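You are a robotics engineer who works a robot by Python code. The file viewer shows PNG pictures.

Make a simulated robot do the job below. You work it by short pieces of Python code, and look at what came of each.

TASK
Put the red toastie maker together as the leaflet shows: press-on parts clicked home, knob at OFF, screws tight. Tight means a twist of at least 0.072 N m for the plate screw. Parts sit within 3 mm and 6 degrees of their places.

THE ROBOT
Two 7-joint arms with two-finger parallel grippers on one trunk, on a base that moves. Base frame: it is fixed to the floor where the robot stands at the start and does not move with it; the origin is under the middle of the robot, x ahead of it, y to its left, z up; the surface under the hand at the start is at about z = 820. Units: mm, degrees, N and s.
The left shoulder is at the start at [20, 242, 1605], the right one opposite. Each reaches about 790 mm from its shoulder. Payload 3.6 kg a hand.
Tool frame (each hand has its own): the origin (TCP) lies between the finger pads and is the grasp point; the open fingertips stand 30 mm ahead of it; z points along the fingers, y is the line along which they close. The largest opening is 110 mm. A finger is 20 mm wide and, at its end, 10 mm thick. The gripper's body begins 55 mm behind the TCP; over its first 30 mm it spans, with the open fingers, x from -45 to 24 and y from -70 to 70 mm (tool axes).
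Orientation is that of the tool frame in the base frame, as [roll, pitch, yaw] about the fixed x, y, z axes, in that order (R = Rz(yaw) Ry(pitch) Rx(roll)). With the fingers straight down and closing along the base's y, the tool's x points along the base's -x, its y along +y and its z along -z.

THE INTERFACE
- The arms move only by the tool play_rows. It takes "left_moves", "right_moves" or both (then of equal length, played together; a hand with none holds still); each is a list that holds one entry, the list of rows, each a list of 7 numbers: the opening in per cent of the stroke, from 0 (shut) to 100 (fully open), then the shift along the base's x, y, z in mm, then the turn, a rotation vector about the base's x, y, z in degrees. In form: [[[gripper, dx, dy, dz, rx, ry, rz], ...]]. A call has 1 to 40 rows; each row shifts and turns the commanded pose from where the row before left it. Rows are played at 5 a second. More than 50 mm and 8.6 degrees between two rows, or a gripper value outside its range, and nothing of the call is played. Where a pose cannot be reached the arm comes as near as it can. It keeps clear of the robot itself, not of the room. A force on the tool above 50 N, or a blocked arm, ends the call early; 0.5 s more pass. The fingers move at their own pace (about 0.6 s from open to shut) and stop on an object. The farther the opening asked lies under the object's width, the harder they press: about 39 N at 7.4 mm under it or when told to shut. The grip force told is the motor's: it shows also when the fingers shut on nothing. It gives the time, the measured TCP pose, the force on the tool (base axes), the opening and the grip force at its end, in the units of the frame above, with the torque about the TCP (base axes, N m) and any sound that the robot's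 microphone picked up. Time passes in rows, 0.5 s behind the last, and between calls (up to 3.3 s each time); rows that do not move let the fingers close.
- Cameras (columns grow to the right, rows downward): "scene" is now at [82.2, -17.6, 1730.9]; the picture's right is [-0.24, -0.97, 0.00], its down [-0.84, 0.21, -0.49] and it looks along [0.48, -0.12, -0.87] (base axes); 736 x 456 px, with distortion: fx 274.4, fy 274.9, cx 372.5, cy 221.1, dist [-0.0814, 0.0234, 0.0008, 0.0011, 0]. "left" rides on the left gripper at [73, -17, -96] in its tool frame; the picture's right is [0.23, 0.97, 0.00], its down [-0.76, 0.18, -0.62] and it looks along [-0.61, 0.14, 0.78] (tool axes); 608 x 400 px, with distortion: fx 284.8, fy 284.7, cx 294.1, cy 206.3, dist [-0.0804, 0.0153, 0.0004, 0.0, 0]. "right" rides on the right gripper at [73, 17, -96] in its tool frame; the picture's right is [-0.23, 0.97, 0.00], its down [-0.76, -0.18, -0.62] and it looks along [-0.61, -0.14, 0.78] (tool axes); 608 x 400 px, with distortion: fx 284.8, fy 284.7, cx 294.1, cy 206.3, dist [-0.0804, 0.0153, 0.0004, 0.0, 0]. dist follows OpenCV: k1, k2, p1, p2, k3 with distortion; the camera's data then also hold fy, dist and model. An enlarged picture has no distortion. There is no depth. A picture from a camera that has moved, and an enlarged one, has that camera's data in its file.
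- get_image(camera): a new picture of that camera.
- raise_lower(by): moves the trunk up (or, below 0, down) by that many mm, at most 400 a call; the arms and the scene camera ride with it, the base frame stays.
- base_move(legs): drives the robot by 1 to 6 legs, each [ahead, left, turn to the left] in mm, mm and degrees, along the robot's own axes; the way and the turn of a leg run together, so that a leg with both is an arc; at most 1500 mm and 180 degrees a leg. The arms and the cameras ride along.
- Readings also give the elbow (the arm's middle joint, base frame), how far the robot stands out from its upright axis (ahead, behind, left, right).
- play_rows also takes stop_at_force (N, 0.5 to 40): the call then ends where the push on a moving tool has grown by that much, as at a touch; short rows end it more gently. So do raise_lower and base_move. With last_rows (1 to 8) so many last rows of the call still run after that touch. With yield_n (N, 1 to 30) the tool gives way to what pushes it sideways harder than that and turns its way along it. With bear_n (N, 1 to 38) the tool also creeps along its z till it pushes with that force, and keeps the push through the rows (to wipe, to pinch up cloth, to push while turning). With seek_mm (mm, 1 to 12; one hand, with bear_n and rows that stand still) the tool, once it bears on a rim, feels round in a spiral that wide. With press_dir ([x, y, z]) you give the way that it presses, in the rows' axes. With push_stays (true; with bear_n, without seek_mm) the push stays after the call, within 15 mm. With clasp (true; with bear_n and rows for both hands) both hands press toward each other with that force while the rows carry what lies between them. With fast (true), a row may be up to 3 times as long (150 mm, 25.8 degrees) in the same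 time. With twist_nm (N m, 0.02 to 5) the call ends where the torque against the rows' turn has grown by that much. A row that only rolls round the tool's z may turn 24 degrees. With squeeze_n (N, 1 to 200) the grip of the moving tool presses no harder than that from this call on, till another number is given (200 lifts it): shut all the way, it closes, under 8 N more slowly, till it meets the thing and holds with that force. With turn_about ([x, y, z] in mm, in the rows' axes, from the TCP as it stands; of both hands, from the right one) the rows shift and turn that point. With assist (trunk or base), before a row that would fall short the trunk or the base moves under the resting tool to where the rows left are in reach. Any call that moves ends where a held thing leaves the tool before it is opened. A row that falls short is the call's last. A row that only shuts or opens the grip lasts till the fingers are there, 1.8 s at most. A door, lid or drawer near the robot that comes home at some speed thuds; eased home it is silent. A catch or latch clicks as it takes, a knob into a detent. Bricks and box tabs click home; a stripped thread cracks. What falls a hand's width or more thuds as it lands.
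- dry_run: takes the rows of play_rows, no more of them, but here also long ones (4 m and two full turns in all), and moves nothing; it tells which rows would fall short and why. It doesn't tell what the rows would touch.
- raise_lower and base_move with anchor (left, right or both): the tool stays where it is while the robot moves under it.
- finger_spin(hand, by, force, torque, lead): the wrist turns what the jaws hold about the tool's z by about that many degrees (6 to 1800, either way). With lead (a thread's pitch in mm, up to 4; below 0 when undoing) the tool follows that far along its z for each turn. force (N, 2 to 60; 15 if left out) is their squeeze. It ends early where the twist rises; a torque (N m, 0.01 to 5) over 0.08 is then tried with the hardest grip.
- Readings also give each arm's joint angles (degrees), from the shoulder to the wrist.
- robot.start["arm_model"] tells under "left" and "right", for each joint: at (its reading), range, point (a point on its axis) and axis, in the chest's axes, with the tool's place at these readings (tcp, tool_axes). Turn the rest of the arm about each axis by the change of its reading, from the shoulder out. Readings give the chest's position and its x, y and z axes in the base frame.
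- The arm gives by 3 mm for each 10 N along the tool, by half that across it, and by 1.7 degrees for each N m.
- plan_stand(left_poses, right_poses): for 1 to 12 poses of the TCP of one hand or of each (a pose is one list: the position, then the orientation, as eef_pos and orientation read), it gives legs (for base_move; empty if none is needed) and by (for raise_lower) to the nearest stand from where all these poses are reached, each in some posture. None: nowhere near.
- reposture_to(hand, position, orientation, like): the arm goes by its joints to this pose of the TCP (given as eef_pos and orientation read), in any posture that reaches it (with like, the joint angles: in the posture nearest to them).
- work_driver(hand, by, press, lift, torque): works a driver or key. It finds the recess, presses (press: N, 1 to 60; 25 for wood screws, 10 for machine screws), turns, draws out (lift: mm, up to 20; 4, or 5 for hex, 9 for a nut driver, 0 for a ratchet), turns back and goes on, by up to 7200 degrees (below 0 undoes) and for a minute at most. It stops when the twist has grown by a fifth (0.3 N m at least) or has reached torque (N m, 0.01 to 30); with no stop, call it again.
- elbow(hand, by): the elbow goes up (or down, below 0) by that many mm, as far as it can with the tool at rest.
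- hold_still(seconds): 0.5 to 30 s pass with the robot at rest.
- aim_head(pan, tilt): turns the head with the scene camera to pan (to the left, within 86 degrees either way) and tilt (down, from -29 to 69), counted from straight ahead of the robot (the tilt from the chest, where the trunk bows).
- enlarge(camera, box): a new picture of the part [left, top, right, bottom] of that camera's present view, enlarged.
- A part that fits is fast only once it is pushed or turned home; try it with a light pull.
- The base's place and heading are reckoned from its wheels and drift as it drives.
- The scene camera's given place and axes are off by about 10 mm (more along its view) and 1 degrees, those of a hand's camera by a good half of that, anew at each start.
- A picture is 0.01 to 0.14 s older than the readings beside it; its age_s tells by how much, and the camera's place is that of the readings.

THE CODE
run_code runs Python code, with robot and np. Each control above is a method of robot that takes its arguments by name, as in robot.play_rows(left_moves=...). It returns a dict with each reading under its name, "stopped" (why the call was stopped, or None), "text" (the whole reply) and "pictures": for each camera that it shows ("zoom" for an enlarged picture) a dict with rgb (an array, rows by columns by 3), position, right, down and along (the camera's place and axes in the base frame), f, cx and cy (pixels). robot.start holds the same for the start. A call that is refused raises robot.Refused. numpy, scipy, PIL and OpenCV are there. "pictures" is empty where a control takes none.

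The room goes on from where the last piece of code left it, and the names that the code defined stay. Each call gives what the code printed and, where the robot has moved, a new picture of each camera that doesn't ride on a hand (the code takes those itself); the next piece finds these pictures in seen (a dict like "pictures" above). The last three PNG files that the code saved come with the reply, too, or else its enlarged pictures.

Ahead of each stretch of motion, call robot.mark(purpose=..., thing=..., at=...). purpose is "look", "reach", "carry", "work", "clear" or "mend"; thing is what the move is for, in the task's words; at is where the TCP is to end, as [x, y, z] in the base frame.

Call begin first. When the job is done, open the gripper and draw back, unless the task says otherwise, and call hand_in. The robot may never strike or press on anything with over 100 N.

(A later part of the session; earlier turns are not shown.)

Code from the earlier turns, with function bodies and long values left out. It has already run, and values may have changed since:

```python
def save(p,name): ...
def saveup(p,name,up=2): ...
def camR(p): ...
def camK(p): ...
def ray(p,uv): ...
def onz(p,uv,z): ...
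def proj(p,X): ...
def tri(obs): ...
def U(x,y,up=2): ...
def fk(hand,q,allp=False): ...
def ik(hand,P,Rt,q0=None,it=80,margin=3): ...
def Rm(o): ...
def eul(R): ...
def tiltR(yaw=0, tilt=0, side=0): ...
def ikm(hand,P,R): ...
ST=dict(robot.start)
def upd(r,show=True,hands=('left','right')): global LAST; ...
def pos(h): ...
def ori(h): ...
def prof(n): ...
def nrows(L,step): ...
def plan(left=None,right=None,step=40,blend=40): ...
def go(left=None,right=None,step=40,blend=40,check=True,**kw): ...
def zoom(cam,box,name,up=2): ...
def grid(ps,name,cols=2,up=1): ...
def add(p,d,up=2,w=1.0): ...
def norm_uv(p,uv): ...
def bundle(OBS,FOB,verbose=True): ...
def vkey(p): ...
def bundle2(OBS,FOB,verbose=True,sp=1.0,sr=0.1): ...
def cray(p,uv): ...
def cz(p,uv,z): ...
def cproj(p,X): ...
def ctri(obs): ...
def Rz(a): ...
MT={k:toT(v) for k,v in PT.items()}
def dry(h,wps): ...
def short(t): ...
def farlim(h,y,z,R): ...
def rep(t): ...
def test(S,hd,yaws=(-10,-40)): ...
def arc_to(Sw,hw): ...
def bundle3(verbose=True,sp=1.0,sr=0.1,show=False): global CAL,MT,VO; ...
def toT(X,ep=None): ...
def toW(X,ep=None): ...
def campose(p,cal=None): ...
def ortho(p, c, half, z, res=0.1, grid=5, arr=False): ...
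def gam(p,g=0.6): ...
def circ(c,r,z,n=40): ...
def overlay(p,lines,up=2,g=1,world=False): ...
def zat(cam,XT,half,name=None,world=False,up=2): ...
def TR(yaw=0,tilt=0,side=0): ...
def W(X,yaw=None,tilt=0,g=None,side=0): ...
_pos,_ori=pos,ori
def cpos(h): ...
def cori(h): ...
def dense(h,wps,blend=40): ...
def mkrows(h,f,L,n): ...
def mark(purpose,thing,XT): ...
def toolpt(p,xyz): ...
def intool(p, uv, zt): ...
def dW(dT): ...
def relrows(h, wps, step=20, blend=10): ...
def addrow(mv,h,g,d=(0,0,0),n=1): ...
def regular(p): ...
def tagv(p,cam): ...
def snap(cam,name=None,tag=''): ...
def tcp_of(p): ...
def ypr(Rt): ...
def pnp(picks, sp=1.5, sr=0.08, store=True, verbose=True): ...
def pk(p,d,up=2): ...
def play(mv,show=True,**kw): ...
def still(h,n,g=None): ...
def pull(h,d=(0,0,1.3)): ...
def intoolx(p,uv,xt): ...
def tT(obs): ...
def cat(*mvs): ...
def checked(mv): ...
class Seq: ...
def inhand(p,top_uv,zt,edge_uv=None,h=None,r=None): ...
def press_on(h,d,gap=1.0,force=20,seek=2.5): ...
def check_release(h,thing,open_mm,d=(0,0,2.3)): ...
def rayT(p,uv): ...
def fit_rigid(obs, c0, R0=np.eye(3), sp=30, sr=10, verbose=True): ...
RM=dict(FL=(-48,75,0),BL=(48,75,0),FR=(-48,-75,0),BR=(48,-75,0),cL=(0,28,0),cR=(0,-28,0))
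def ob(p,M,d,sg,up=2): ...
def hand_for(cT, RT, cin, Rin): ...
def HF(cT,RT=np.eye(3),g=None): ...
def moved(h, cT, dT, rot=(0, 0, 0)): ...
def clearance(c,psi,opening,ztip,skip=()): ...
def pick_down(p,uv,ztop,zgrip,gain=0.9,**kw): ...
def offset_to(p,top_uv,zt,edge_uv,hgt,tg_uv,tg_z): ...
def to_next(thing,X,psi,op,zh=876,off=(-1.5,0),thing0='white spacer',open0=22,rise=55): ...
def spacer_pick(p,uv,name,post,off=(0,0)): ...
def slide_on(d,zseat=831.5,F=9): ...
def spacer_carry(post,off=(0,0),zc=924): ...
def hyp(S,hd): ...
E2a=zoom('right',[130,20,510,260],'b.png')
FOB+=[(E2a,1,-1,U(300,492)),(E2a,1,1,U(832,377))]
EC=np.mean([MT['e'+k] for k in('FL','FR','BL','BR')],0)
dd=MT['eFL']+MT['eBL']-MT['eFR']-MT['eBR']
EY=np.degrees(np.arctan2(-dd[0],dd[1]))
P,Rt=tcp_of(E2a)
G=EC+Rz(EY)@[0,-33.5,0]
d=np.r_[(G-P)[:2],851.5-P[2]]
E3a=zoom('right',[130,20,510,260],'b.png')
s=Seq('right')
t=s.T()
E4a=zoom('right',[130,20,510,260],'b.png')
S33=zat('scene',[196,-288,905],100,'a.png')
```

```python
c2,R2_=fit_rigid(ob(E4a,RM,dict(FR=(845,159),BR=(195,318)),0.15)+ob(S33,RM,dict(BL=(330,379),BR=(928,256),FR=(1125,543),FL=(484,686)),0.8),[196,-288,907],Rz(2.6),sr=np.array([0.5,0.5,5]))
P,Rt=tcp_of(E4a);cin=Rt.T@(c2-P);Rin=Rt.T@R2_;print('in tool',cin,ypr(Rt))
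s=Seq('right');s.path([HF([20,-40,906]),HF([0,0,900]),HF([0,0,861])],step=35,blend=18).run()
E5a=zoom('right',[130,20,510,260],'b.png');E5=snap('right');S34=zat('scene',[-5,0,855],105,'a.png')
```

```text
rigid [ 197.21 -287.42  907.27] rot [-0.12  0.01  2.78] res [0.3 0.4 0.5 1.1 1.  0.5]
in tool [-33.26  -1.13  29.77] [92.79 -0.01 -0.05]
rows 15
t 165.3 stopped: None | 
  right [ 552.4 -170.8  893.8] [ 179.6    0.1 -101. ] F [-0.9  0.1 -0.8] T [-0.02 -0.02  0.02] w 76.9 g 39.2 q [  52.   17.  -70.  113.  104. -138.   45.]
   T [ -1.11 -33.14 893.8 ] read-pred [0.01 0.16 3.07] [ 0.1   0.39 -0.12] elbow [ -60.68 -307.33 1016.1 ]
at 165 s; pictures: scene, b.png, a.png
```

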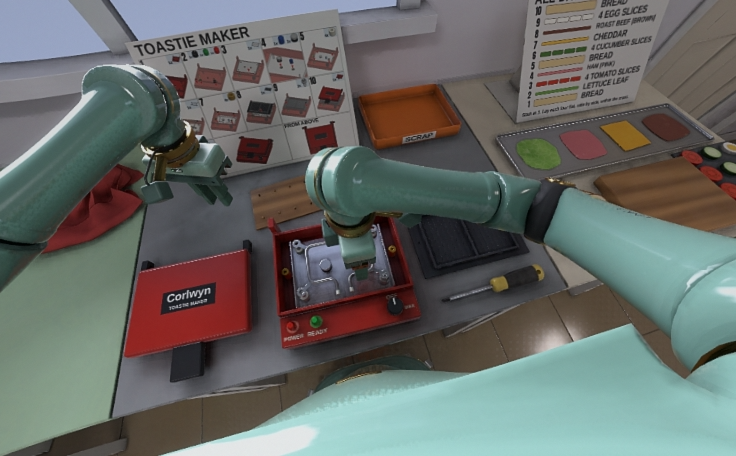

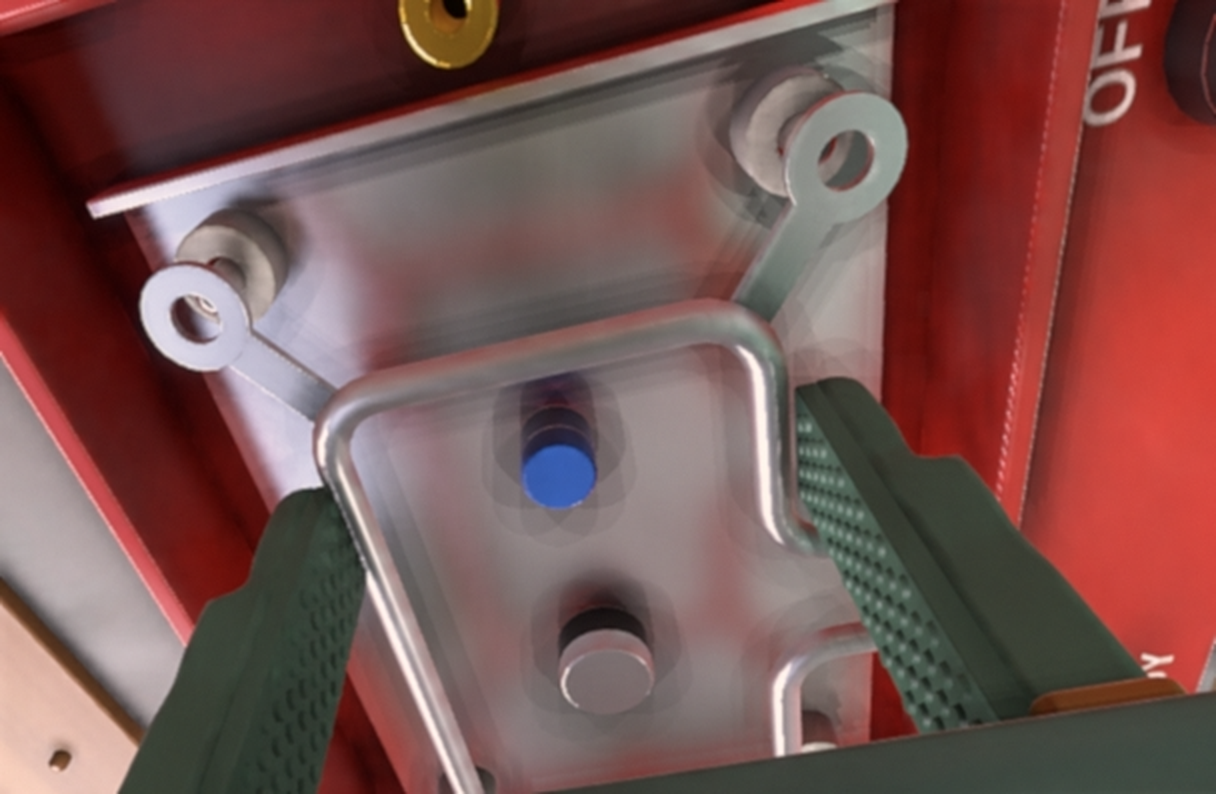

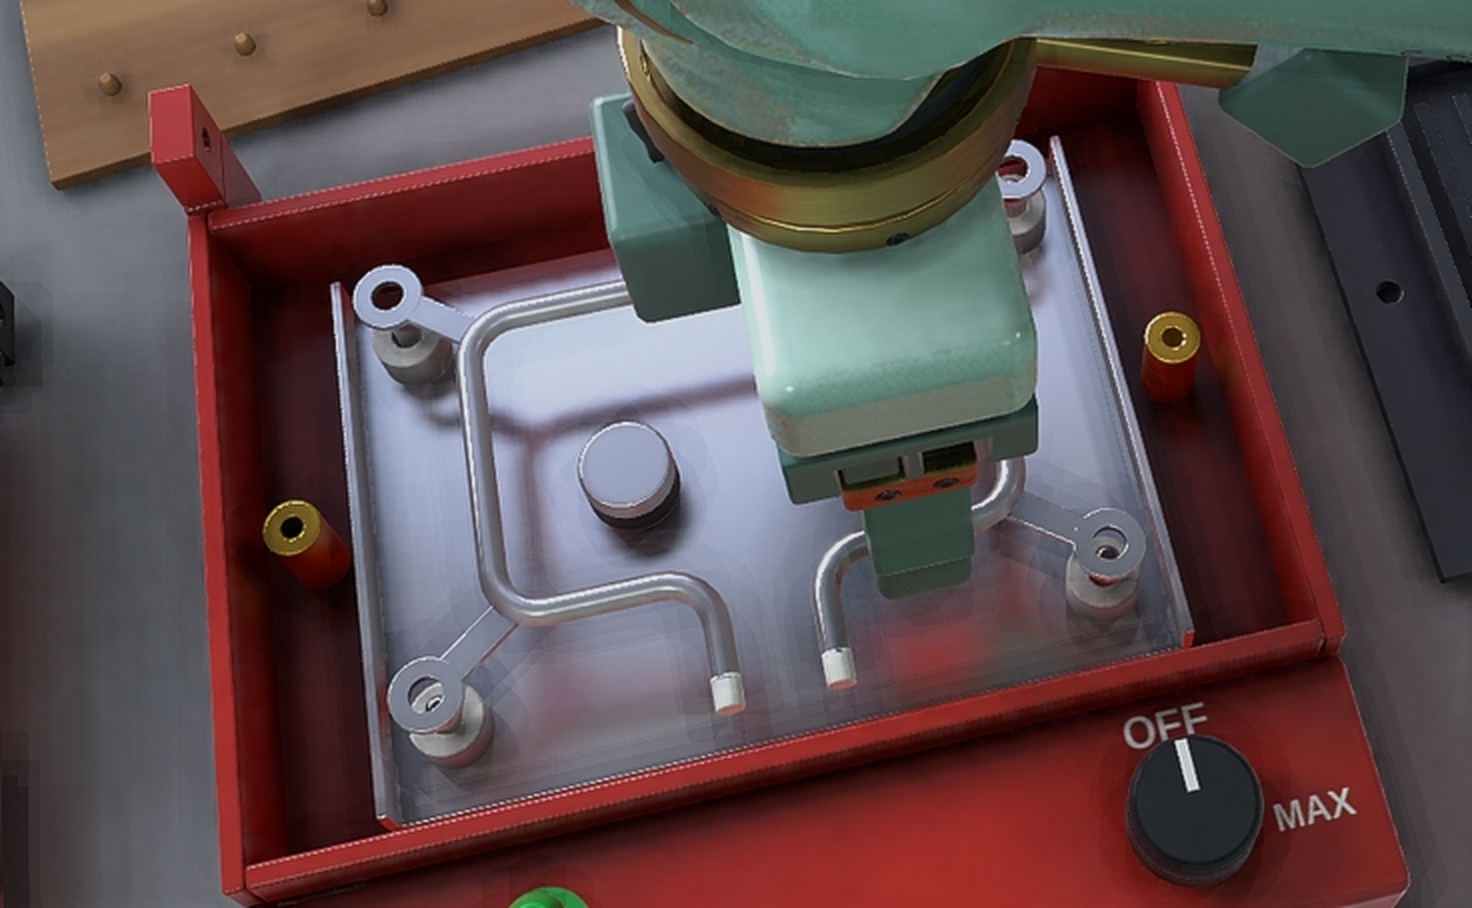

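```python
import inspect
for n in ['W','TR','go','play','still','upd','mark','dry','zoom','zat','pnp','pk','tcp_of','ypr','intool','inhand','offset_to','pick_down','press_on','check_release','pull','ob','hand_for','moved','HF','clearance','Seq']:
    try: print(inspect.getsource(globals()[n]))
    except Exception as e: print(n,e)
save(E5a,'a.png'); save(S34,'b.png')
```

```text
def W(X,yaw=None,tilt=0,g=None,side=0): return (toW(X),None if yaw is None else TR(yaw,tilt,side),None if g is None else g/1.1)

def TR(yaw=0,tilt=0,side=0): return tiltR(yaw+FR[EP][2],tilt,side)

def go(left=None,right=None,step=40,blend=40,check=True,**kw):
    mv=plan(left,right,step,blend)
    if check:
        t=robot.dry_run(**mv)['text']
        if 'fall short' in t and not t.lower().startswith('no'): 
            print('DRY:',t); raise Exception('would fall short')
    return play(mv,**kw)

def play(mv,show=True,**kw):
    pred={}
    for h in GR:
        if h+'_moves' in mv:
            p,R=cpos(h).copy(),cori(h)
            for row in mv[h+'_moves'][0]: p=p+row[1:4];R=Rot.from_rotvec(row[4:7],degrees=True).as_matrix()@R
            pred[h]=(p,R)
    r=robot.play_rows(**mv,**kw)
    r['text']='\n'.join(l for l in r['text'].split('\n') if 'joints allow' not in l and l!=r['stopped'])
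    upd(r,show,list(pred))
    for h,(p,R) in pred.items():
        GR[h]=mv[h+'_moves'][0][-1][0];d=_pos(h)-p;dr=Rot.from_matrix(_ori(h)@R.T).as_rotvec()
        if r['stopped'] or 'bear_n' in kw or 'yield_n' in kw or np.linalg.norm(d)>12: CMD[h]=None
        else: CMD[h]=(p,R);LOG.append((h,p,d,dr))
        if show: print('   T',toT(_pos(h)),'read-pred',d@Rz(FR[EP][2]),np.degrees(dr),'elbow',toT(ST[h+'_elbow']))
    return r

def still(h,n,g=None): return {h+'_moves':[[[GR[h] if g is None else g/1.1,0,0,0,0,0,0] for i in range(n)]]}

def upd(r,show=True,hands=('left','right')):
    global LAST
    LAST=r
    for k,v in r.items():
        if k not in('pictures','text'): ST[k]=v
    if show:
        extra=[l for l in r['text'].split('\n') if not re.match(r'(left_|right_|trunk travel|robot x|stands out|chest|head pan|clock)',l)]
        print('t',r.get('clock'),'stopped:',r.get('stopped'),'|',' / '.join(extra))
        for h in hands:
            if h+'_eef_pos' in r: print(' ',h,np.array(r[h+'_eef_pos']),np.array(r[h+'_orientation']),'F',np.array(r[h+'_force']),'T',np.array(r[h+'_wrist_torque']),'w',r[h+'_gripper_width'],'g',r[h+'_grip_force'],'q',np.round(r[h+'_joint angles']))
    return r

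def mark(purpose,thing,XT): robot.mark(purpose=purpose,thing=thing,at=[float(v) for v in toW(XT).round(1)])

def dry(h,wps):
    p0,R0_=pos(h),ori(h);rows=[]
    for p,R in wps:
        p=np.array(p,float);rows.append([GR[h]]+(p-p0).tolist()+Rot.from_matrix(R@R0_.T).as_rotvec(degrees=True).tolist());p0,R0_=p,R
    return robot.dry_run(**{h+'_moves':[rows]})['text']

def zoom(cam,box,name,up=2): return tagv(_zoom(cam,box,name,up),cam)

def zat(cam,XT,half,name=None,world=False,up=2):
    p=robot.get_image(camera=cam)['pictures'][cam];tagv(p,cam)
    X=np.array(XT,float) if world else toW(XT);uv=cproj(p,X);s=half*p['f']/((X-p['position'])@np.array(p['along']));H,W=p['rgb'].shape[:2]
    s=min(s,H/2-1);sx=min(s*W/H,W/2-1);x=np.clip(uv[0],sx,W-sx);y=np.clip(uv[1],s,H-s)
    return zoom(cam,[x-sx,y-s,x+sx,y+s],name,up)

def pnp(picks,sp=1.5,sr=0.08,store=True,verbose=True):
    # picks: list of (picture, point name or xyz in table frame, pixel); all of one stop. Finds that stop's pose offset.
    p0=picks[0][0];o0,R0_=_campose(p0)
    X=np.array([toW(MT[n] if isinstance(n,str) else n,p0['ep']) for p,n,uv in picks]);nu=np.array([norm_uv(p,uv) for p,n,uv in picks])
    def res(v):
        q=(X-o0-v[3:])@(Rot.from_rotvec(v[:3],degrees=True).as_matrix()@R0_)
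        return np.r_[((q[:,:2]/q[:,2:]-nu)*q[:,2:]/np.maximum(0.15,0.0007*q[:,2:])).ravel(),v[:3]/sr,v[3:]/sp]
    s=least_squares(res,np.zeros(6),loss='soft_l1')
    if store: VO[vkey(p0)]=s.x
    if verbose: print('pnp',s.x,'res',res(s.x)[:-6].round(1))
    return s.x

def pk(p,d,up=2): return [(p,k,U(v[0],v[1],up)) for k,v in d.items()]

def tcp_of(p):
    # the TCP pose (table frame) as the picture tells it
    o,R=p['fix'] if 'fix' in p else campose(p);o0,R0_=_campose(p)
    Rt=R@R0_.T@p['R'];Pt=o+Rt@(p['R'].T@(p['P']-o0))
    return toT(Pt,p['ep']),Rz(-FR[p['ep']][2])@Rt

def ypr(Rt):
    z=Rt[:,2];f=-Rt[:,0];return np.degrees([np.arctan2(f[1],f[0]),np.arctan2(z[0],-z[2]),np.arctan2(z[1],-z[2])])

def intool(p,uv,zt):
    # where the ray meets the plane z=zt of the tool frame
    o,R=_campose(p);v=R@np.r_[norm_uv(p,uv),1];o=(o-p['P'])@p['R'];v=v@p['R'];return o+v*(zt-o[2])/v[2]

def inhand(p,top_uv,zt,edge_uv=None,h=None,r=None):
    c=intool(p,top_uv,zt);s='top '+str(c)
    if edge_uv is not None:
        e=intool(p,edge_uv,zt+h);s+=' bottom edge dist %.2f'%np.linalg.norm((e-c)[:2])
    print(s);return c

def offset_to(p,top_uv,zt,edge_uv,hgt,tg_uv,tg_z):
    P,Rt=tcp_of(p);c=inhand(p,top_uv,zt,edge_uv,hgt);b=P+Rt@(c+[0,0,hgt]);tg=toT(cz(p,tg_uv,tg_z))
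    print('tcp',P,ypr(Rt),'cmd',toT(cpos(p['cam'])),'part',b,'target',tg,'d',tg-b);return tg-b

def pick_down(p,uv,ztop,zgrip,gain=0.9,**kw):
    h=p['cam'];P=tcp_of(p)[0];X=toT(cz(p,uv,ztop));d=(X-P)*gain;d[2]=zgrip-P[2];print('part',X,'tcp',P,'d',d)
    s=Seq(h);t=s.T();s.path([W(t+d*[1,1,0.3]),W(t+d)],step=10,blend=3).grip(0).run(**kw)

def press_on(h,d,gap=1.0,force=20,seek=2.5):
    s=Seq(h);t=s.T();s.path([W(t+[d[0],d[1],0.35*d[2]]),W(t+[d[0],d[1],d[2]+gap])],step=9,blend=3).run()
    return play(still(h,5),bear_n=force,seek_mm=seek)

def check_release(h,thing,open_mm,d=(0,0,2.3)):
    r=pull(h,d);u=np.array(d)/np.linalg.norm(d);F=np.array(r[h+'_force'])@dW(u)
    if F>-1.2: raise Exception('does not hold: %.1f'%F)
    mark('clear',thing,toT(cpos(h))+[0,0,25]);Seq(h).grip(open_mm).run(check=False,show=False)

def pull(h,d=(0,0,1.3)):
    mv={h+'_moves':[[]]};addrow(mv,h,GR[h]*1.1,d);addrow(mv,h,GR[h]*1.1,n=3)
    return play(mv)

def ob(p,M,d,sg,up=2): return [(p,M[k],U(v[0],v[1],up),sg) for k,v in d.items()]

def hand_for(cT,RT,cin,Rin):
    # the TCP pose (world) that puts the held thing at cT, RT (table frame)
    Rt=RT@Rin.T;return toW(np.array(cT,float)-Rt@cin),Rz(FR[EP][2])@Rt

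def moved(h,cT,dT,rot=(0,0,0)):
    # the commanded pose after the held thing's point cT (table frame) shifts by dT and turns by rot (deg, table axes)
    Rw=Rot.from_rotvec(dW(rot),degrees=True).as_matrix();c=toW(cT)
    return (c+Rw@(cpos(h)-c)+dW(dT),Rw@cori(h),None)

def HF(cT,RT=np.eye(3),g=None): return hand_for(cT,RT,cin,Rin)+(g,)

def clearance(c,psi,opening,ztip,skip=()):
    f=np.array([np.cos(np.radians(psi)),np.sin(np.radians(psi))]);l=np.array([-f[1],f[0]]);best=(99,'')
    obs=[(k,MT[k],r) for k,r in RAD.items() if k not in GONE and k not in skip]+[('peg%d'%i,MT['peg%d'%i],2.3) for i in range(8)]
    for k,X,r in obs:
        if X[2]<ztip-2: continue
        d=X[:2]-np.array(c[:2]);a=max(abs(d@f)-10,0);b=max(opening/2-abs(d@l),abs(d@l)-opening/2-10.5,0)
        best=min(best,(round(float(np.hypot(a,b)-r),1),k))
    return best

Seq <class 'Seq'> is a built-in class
at 165 s; pictures: a.png, b.png
```

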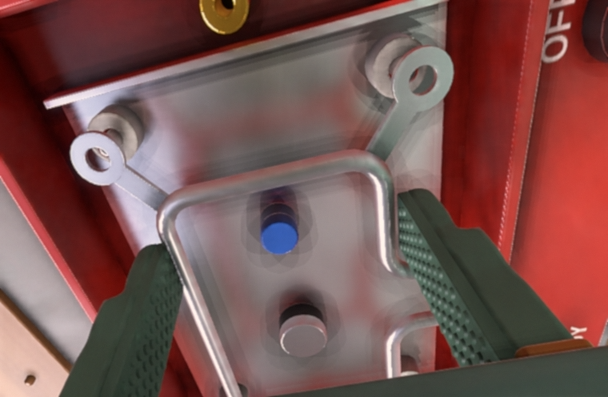

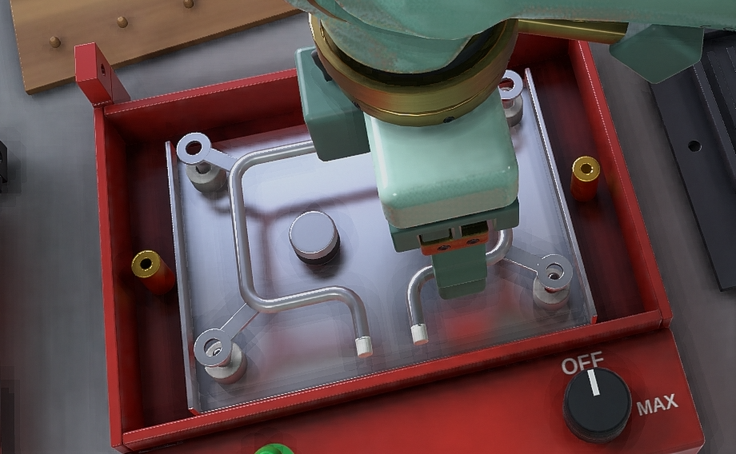

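```python
MT['bluetop']=np.array([0.3,-28,848.5]);MT['thtop']=np.array([0.2,28.1,847.5])
pnp(pk(S34,{'bossL':(291,527),'bossR':(1173,337),'plholeL':(1388,292),'postFL':(432,704),'postFR':(1107,551),'knobtop':(1195,808)}))
pnp(pk(E5a,{'bluetop':(559,477),'thtop':(606,677),'postBR':(206,304),'bossR':(447,10)}))
c,R=fit_rigid(ob(E5a,RM,{'FR':(846,159),'BR':(195,318)},0.3)+ob(S34,RM,{'BL':(386,296),'FL':(425,694),'FR':(1110,541),'BR':(1017,170)},0.5),[0,0,863])
print(tcp_of(E5a)[0],ypr(tcp_of(E5a)[1]),toT(cpos('right')))
from PIL import Image
def crop(p,box,name,k=4):
    im=Image.fromarray(p['rgb']).crop(box);im=im.resize((im.width*k,im.height*k),Image.LANCZOS);im.save(name)
crop(E5a,(20,0,500,260),'a.png',4); crop(S34,(120,40,640,420),'b.png',3)
```

```text
pnp [-0.03  0.    0.05  0.23 -0.39 -1.07] res [-0.4 -0.3 -0.   0.3  0.1 -1.3  2.5  1.5 -0.2  2.8 -0.4 -5.4]
pnp [ 0.05  0.02 -0.11 -1.33 -0.69 -1.1 ] res [-3.  -0.2 -0.   7.7  2.8 -3.3  0.1  0.1]
rigid [ -0.72  -0.39 863.92] rot [ 0.45  1.18 -0.03] res [0.2 0.2 0.7 0.3 0.6 1.7]
[ -1.77 -33.61 892.58] [89.78 -0.3   0.17] [ -1.12 -33.3  890.73]
at 165 s; pictures: a.png, b.png
```

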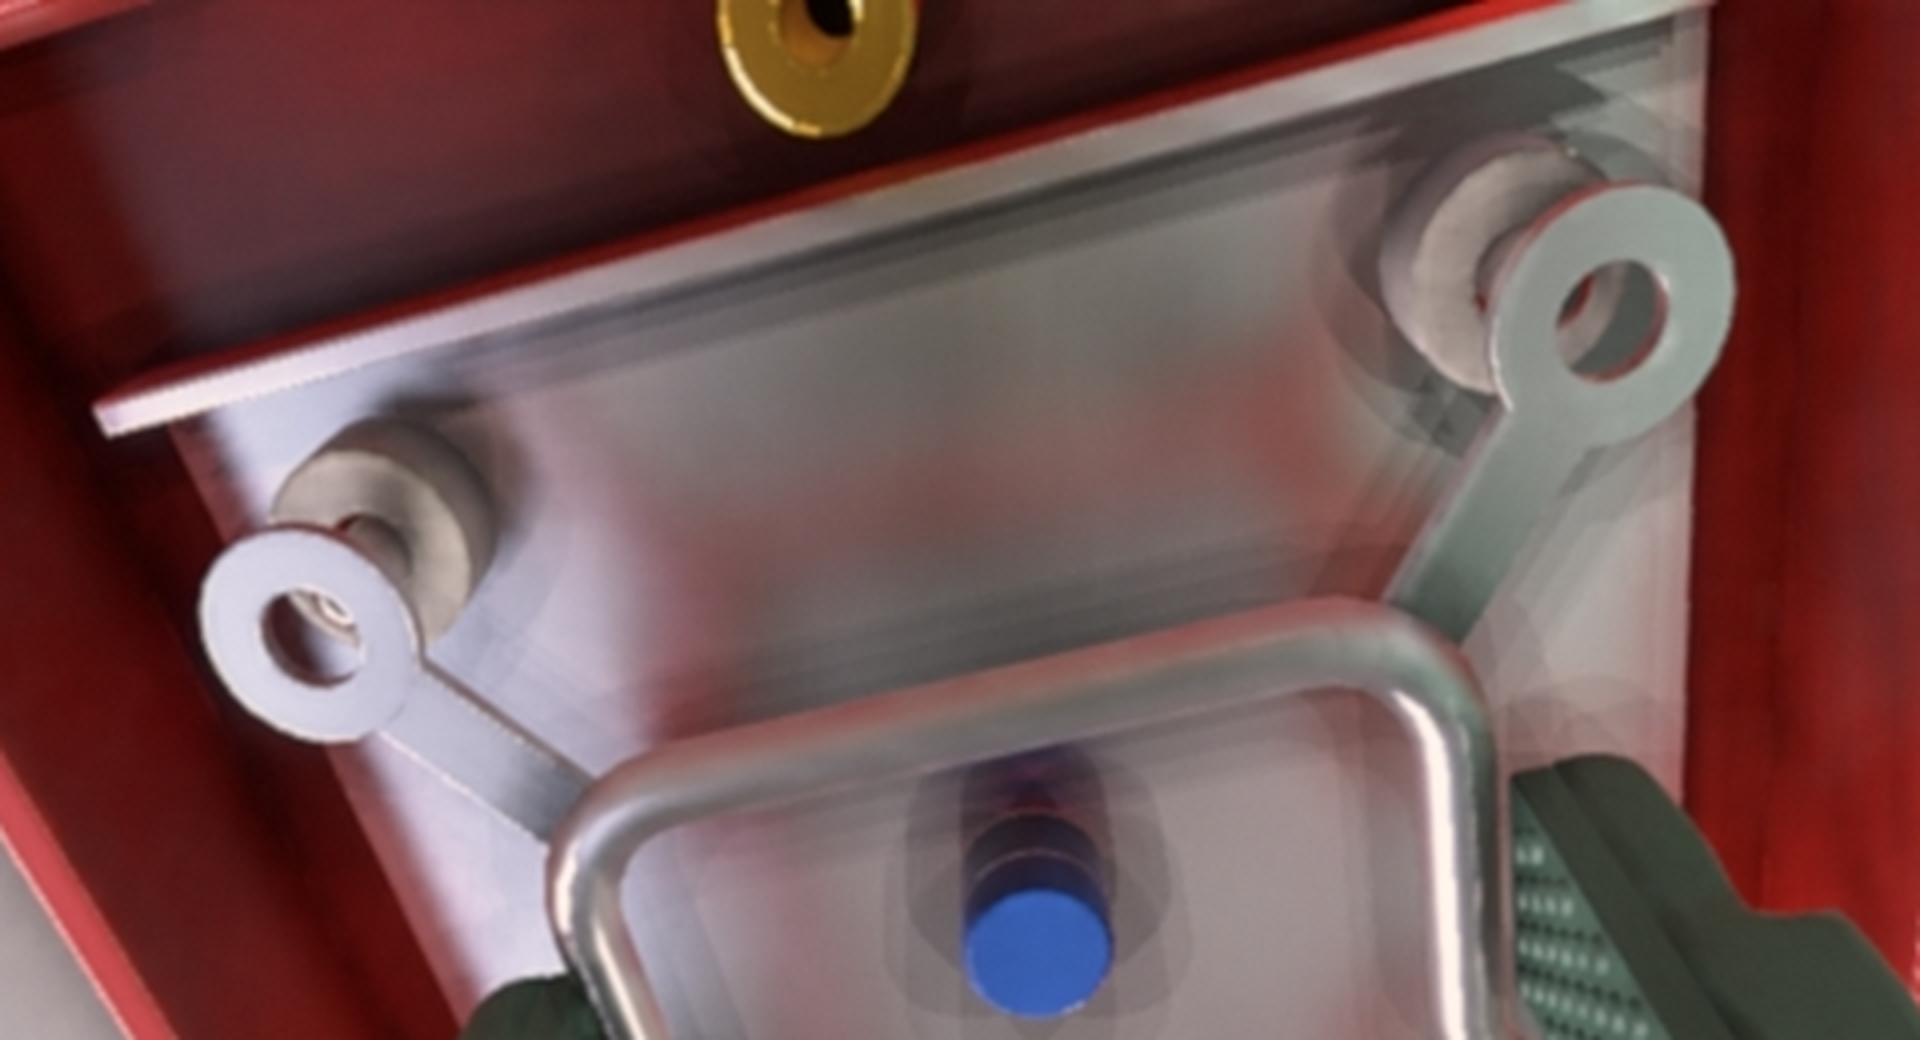

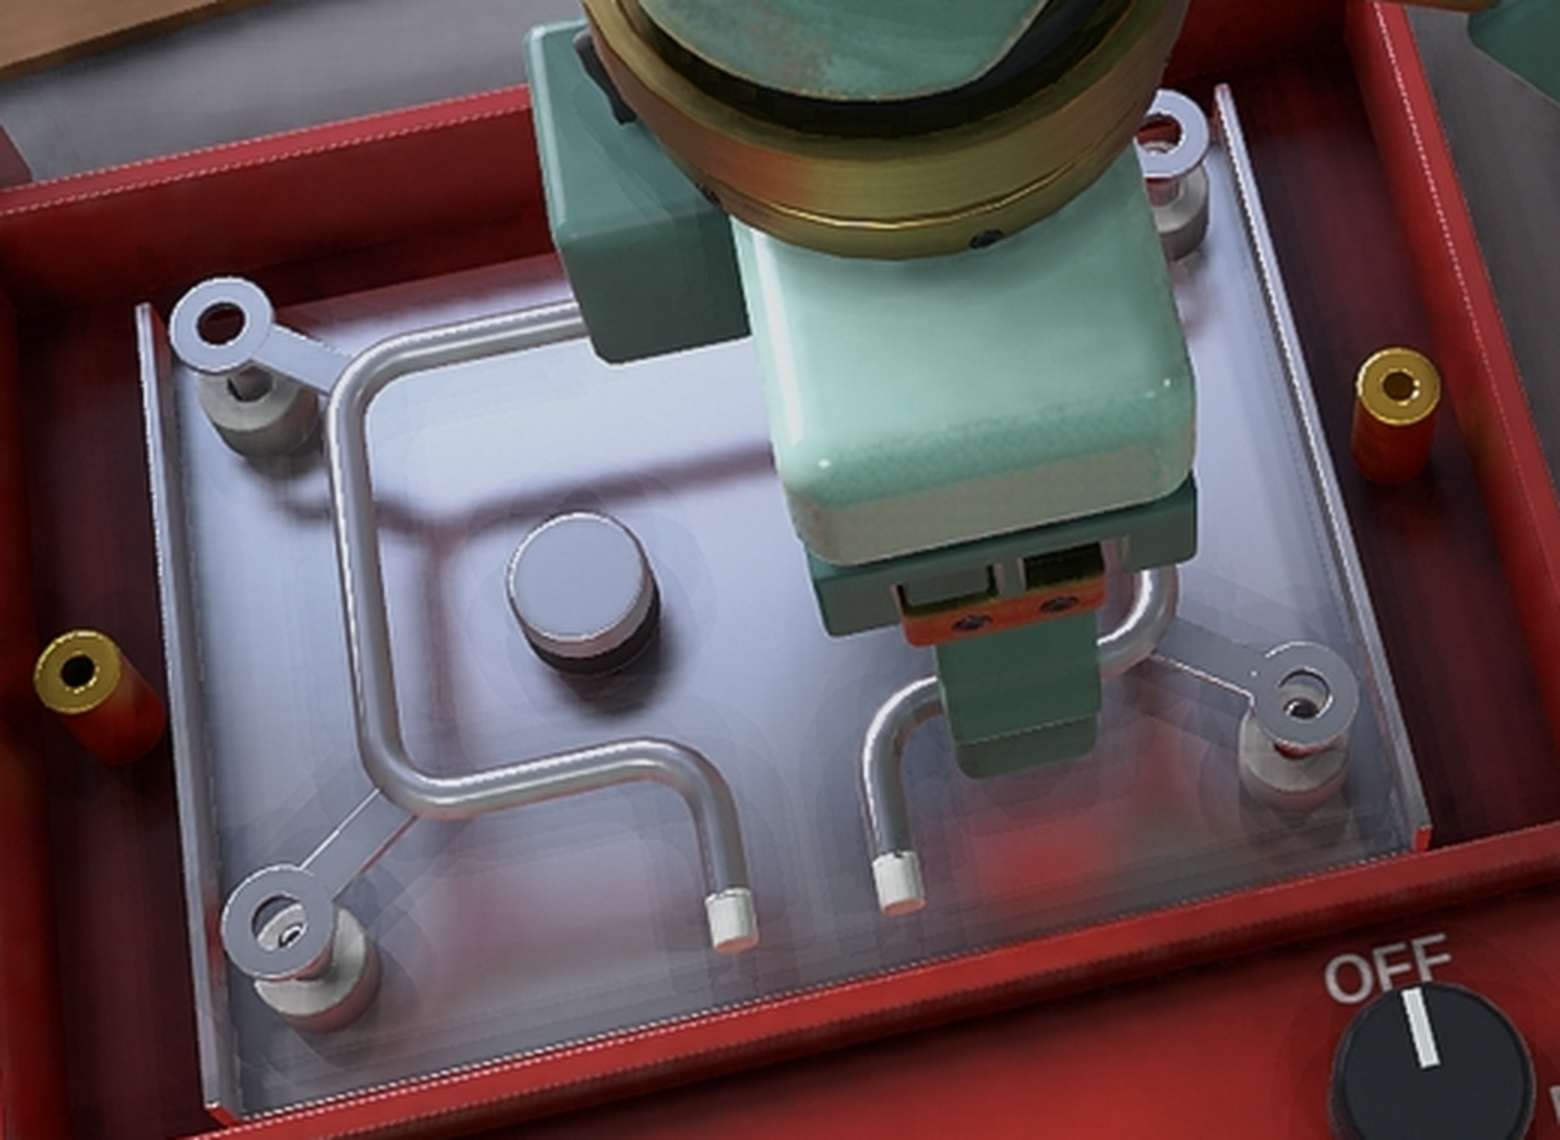

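```python
pnp(pk(S34,{'bossL':(292,528),'bossR':(1172,336.7),'plholeL':(1388,292),'postFL':(434,704),'postFR':(1108,553)}))
for z in (845,847.5,850): print(z,toT(cz(S34,U(625,465),z)),toT(cz(E5a,U(606,677),z)),toT(cz(E5a,U(559,476.5),z)))
pnp(pk(E5a,{'postBR':(207.5,302.5),'bossR':(449,8)}))
for z in (845,847.5,850): print(z,toT(cz(E5a,U(606,677),z)),toT(cz(E5a,U(559,476.5),z)))
c,R=fit_rigid(ob(E5a,RM,{'FR':(846,159),'BR':(196,317)},0.3)+ob(S34,RM,{'BL':(387.3,296),'FL':(426,694),'FR':(1110,543),'BR':(1013,168.7)},0.5),[0,0,863])
for k in ('FL','BL','FR','BR'): print(k,c+R@np.array(RM[k]))
print(tcp_of(E5a)[0],ypr(tcp_of(E5a)[1]),toT(cpos('right')))
L=[circ([u,v],r,z) for u,v in((48,-75),(-48,-75),(48,75),(-48,75)) for r,z in((3,853),(8,843.5))]
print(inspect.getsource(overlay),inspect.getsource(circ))
```

```text
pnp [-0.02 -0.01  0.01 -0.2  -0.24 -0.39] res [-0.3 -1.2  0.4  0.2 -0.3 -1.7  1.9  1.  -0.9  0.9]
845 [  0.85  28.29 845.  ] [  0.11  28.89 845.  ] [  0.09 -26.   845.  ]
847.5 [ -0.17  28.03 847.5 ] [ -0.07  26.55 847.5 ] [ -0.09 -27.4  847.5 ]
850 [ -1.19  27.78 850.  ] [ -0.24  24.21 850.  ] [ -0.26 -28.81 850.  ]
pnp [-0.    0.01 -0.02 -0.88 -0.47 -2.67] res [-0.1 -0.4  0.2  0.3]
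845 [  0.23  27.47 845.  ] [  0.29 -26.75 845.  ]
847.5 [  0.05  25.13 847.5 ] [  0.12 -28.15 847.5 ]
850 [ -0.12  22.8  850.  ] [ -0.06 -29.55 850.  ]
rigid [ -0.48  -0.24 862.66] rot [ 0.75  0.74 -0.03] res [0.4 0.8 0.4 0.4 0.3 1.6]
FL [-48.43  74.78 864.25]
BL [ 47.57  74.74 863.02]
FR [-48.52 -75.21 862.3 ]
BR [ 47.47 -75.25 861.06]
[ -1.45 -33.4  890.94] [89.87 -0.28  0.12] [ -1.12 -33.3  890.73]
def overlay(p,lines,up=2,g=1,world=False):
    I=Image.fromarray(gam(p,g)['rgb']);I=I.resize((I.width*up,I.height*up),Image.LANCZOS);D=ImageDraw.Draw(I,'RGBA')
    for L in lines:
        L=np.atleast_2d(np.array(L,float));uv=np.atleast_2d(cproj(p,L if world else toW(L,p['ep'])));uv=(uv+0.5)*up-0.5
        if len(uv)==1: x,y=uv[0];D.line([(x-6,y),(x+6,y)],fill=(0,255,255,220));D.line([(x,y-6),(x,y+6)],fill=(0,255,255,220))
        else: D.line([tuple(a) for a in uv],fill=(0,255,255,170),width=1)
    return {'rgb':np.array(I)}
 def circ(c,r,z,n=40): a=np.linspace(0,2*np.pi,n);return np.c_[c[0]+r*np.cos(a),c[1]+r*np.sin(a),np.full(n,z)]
at 165 s; pictures: none, as the robot has not moved
```

```python
mark('carry','heating element',[-0.6,-33.1,873.5])
s=Seq('right');t=s.T()
r=s.path([W(t+[0.5,0.25,-4]),W(t+[0.5,0.25,-19])],step=4,blend=2).run(stop_at_force=6)
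E6=zoom('right',[120,20,520,283],'a.png');S35=zat('scene',[0,0,845],100,'b.png')
```

```text
rows 8
t 166.8 stopped: stopped in row 5 (right hand): the force on the tool changed by as much as was asked; the commanded pose now lies on the row's line, as far along as the tool got | 
  right [ 554.4 -171.   884.8] [ 179.6    0.  -101. ] F [-1.2 -1.6 -1.3] T [-0.07  0.05  0.  ] w 76.9 g 38.7 q [  50.   17.  -69.  112.  102. -138.   43.]
   T [  0.89 -32.96 884.8 ] read-pred [ 1.51  0.09 13.07] [ 0.    0.41 -0.12] elbow [ -67.85 -303.42 1004.4 ]
at 167 s; pictures: scene, a.png, b.png
```

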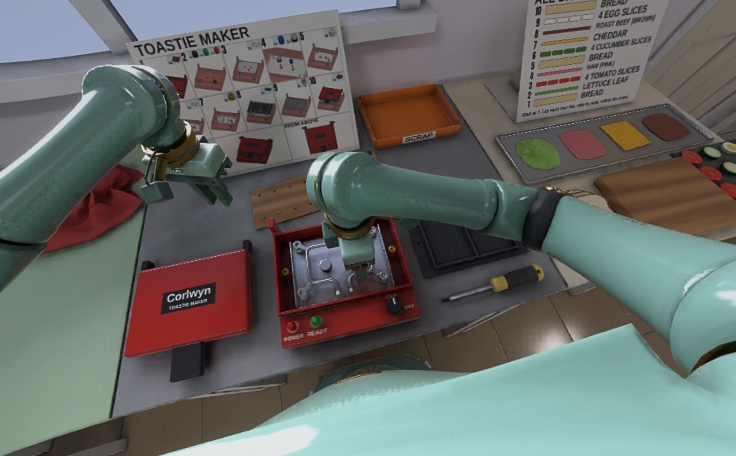

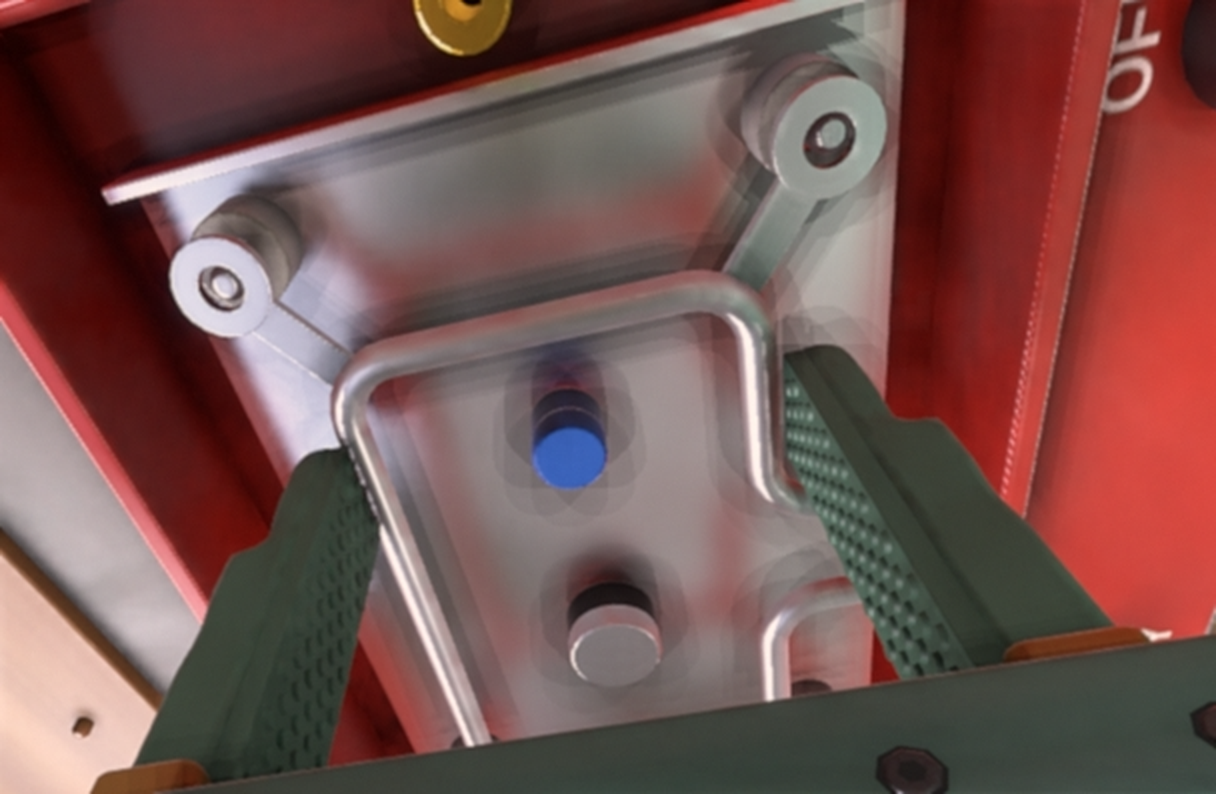

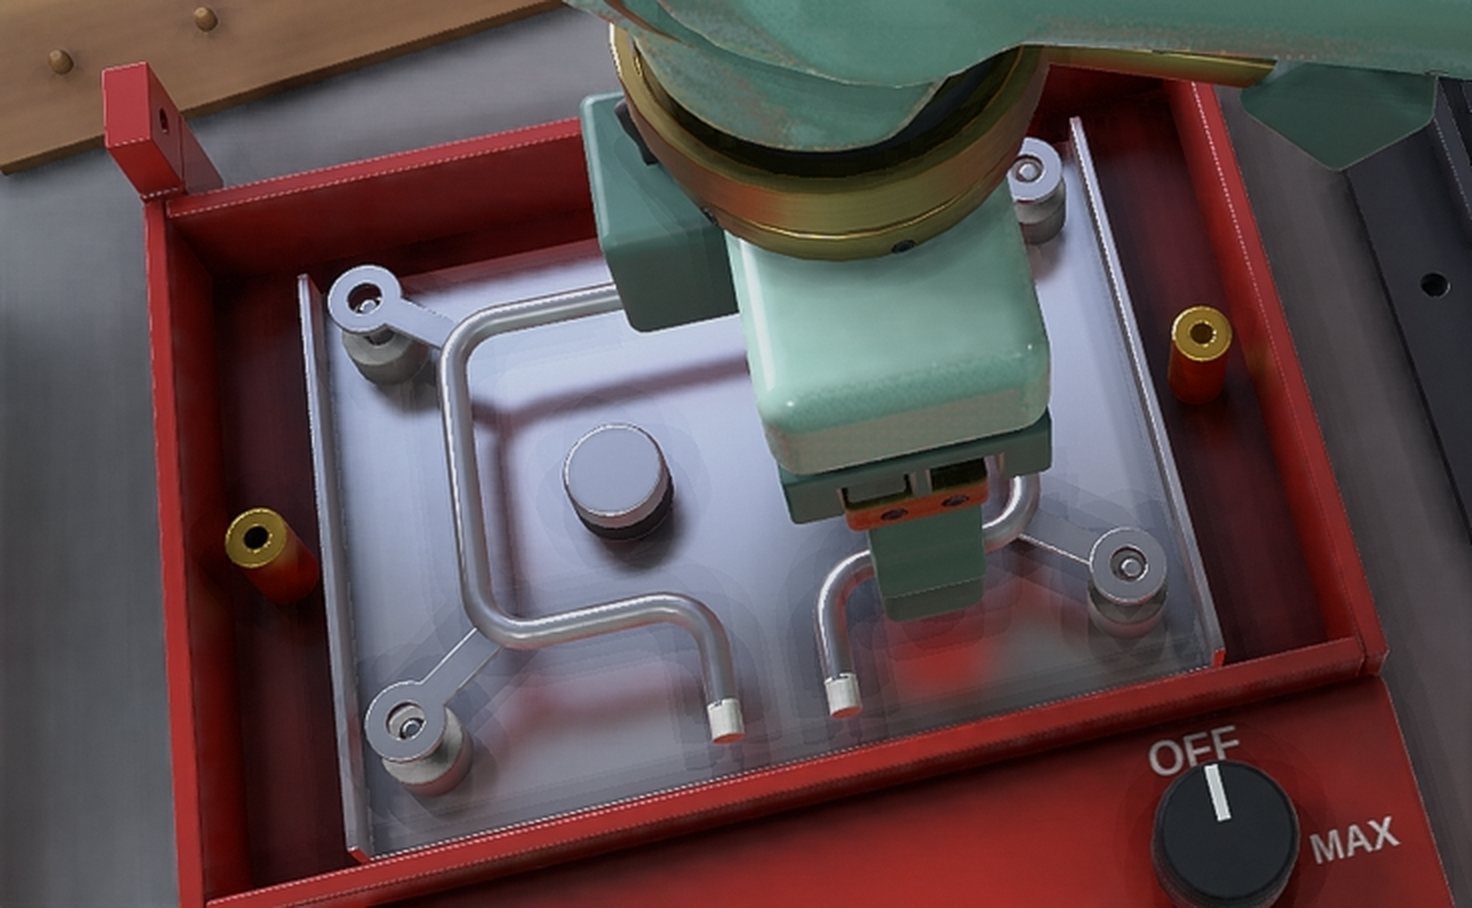

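```python
A=zoom('right',[160,65,240,135],'a.png');B=zoom('right',[355,35,435,95],'b.png');C=zat('scene',[-48,75,853],22,'c.png')
print(toT(cpos('right')),toT(_pos('right')))
```

```text
[  0.89 -32.96 884.8 ] [  0.89 -32.96 884.8 ]
at 167 s; pictures: a.png, b.png, c.png
```

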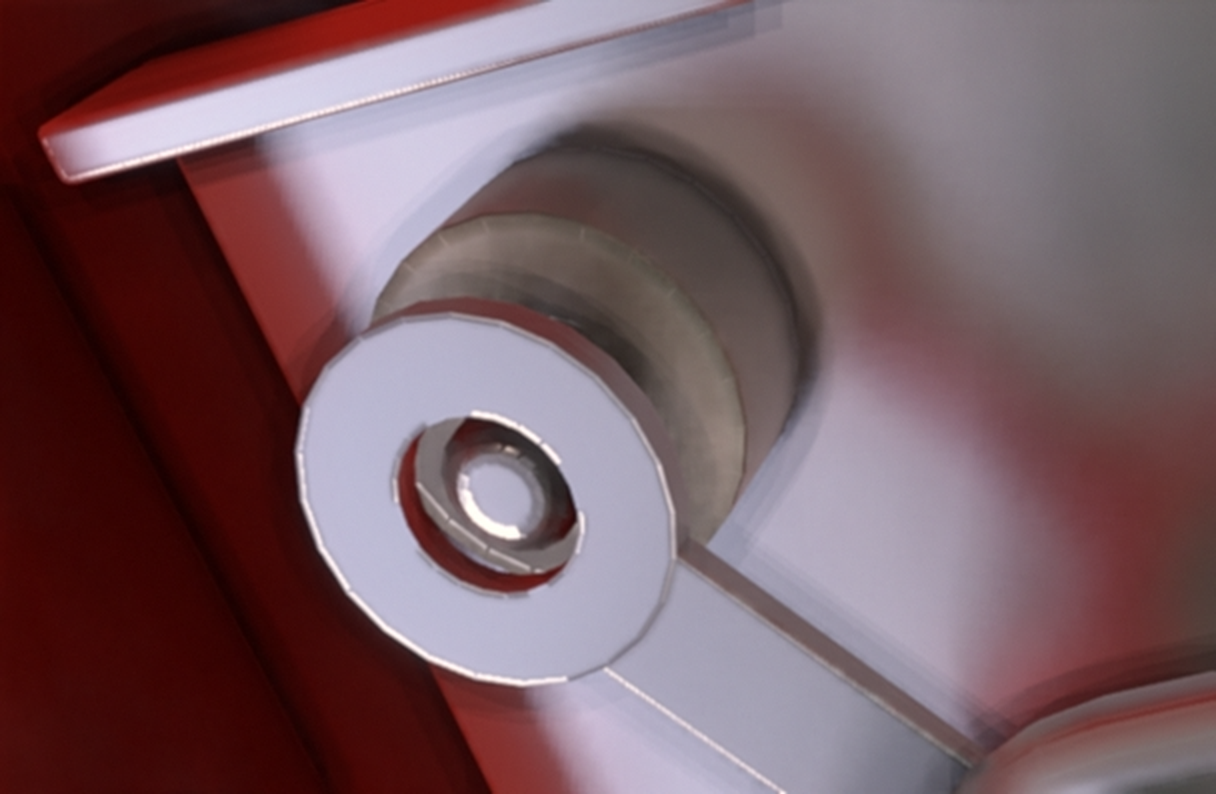

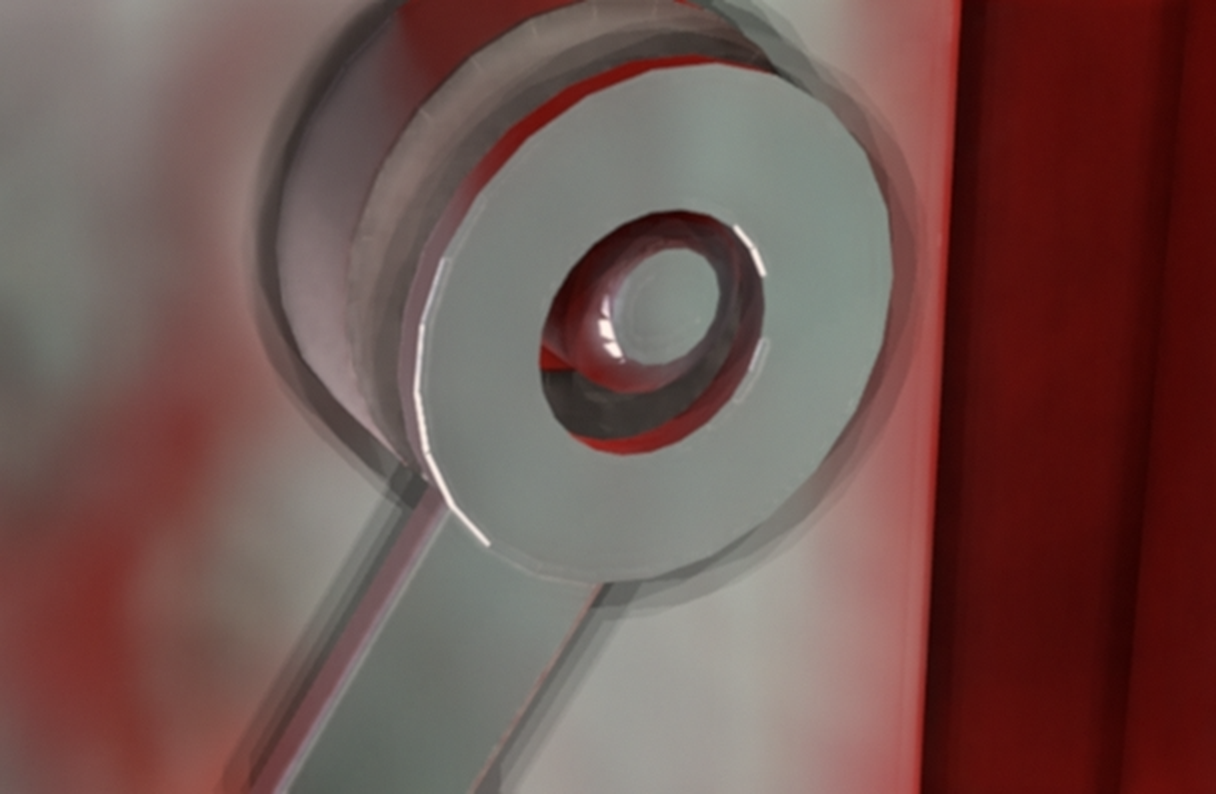

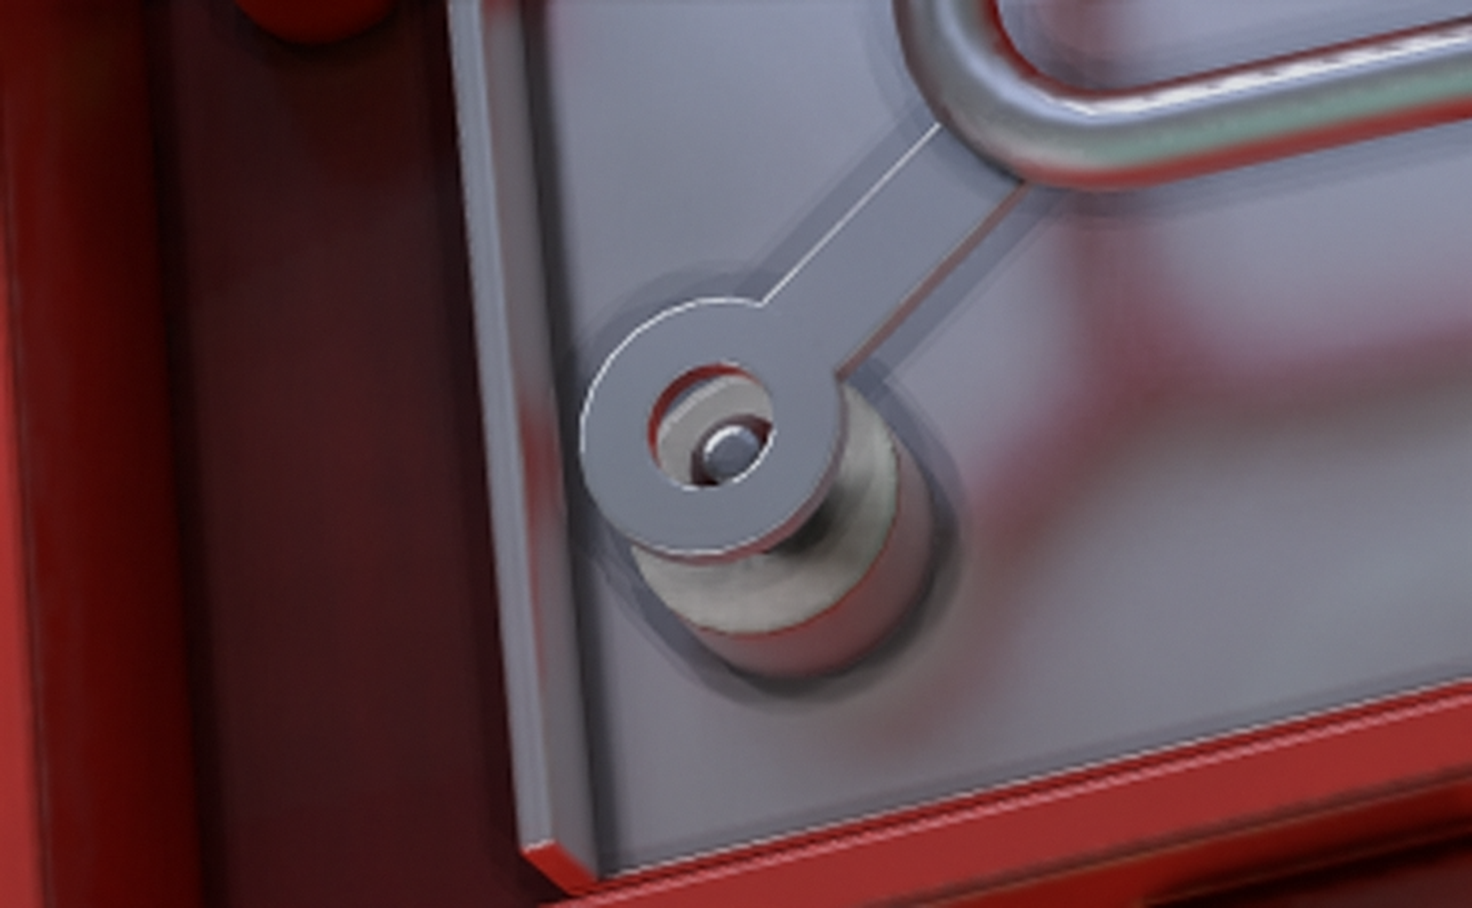

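```python
s=Seq('right');t=s.T()
r=s.path([W(t+[-0.4,-0.2,-2]),W(t+[-0.4,-0.2,-12])],step=4,blend=1).run(stop_at_force=10)
E7=zoom('right',[120,20,520,283],'a.png');S36=zat('scene',[0,0,845],100,'b.png')
```

```text
rows 5
t 168.1 stopped: None | 
  right [ 553.3 -171.3  875.2] [ 179.7   -0.1 -100.7] F [-3.5 -3.   2.9] T [-0.08  0.04  0.13] w 76.9 g 38.2 q [  48.   16.  -68.  111.   99. -137.   40.]
   T [ -0.14 -33.46 875.2 ] read-pred [-0.62 -0.3   2.4 ] [-0.12 -0.08  0.3 ] elbow [ -74.83 -303.13 1001.2 ]
at 168 s; pictures: scene, a.png, b.png
```

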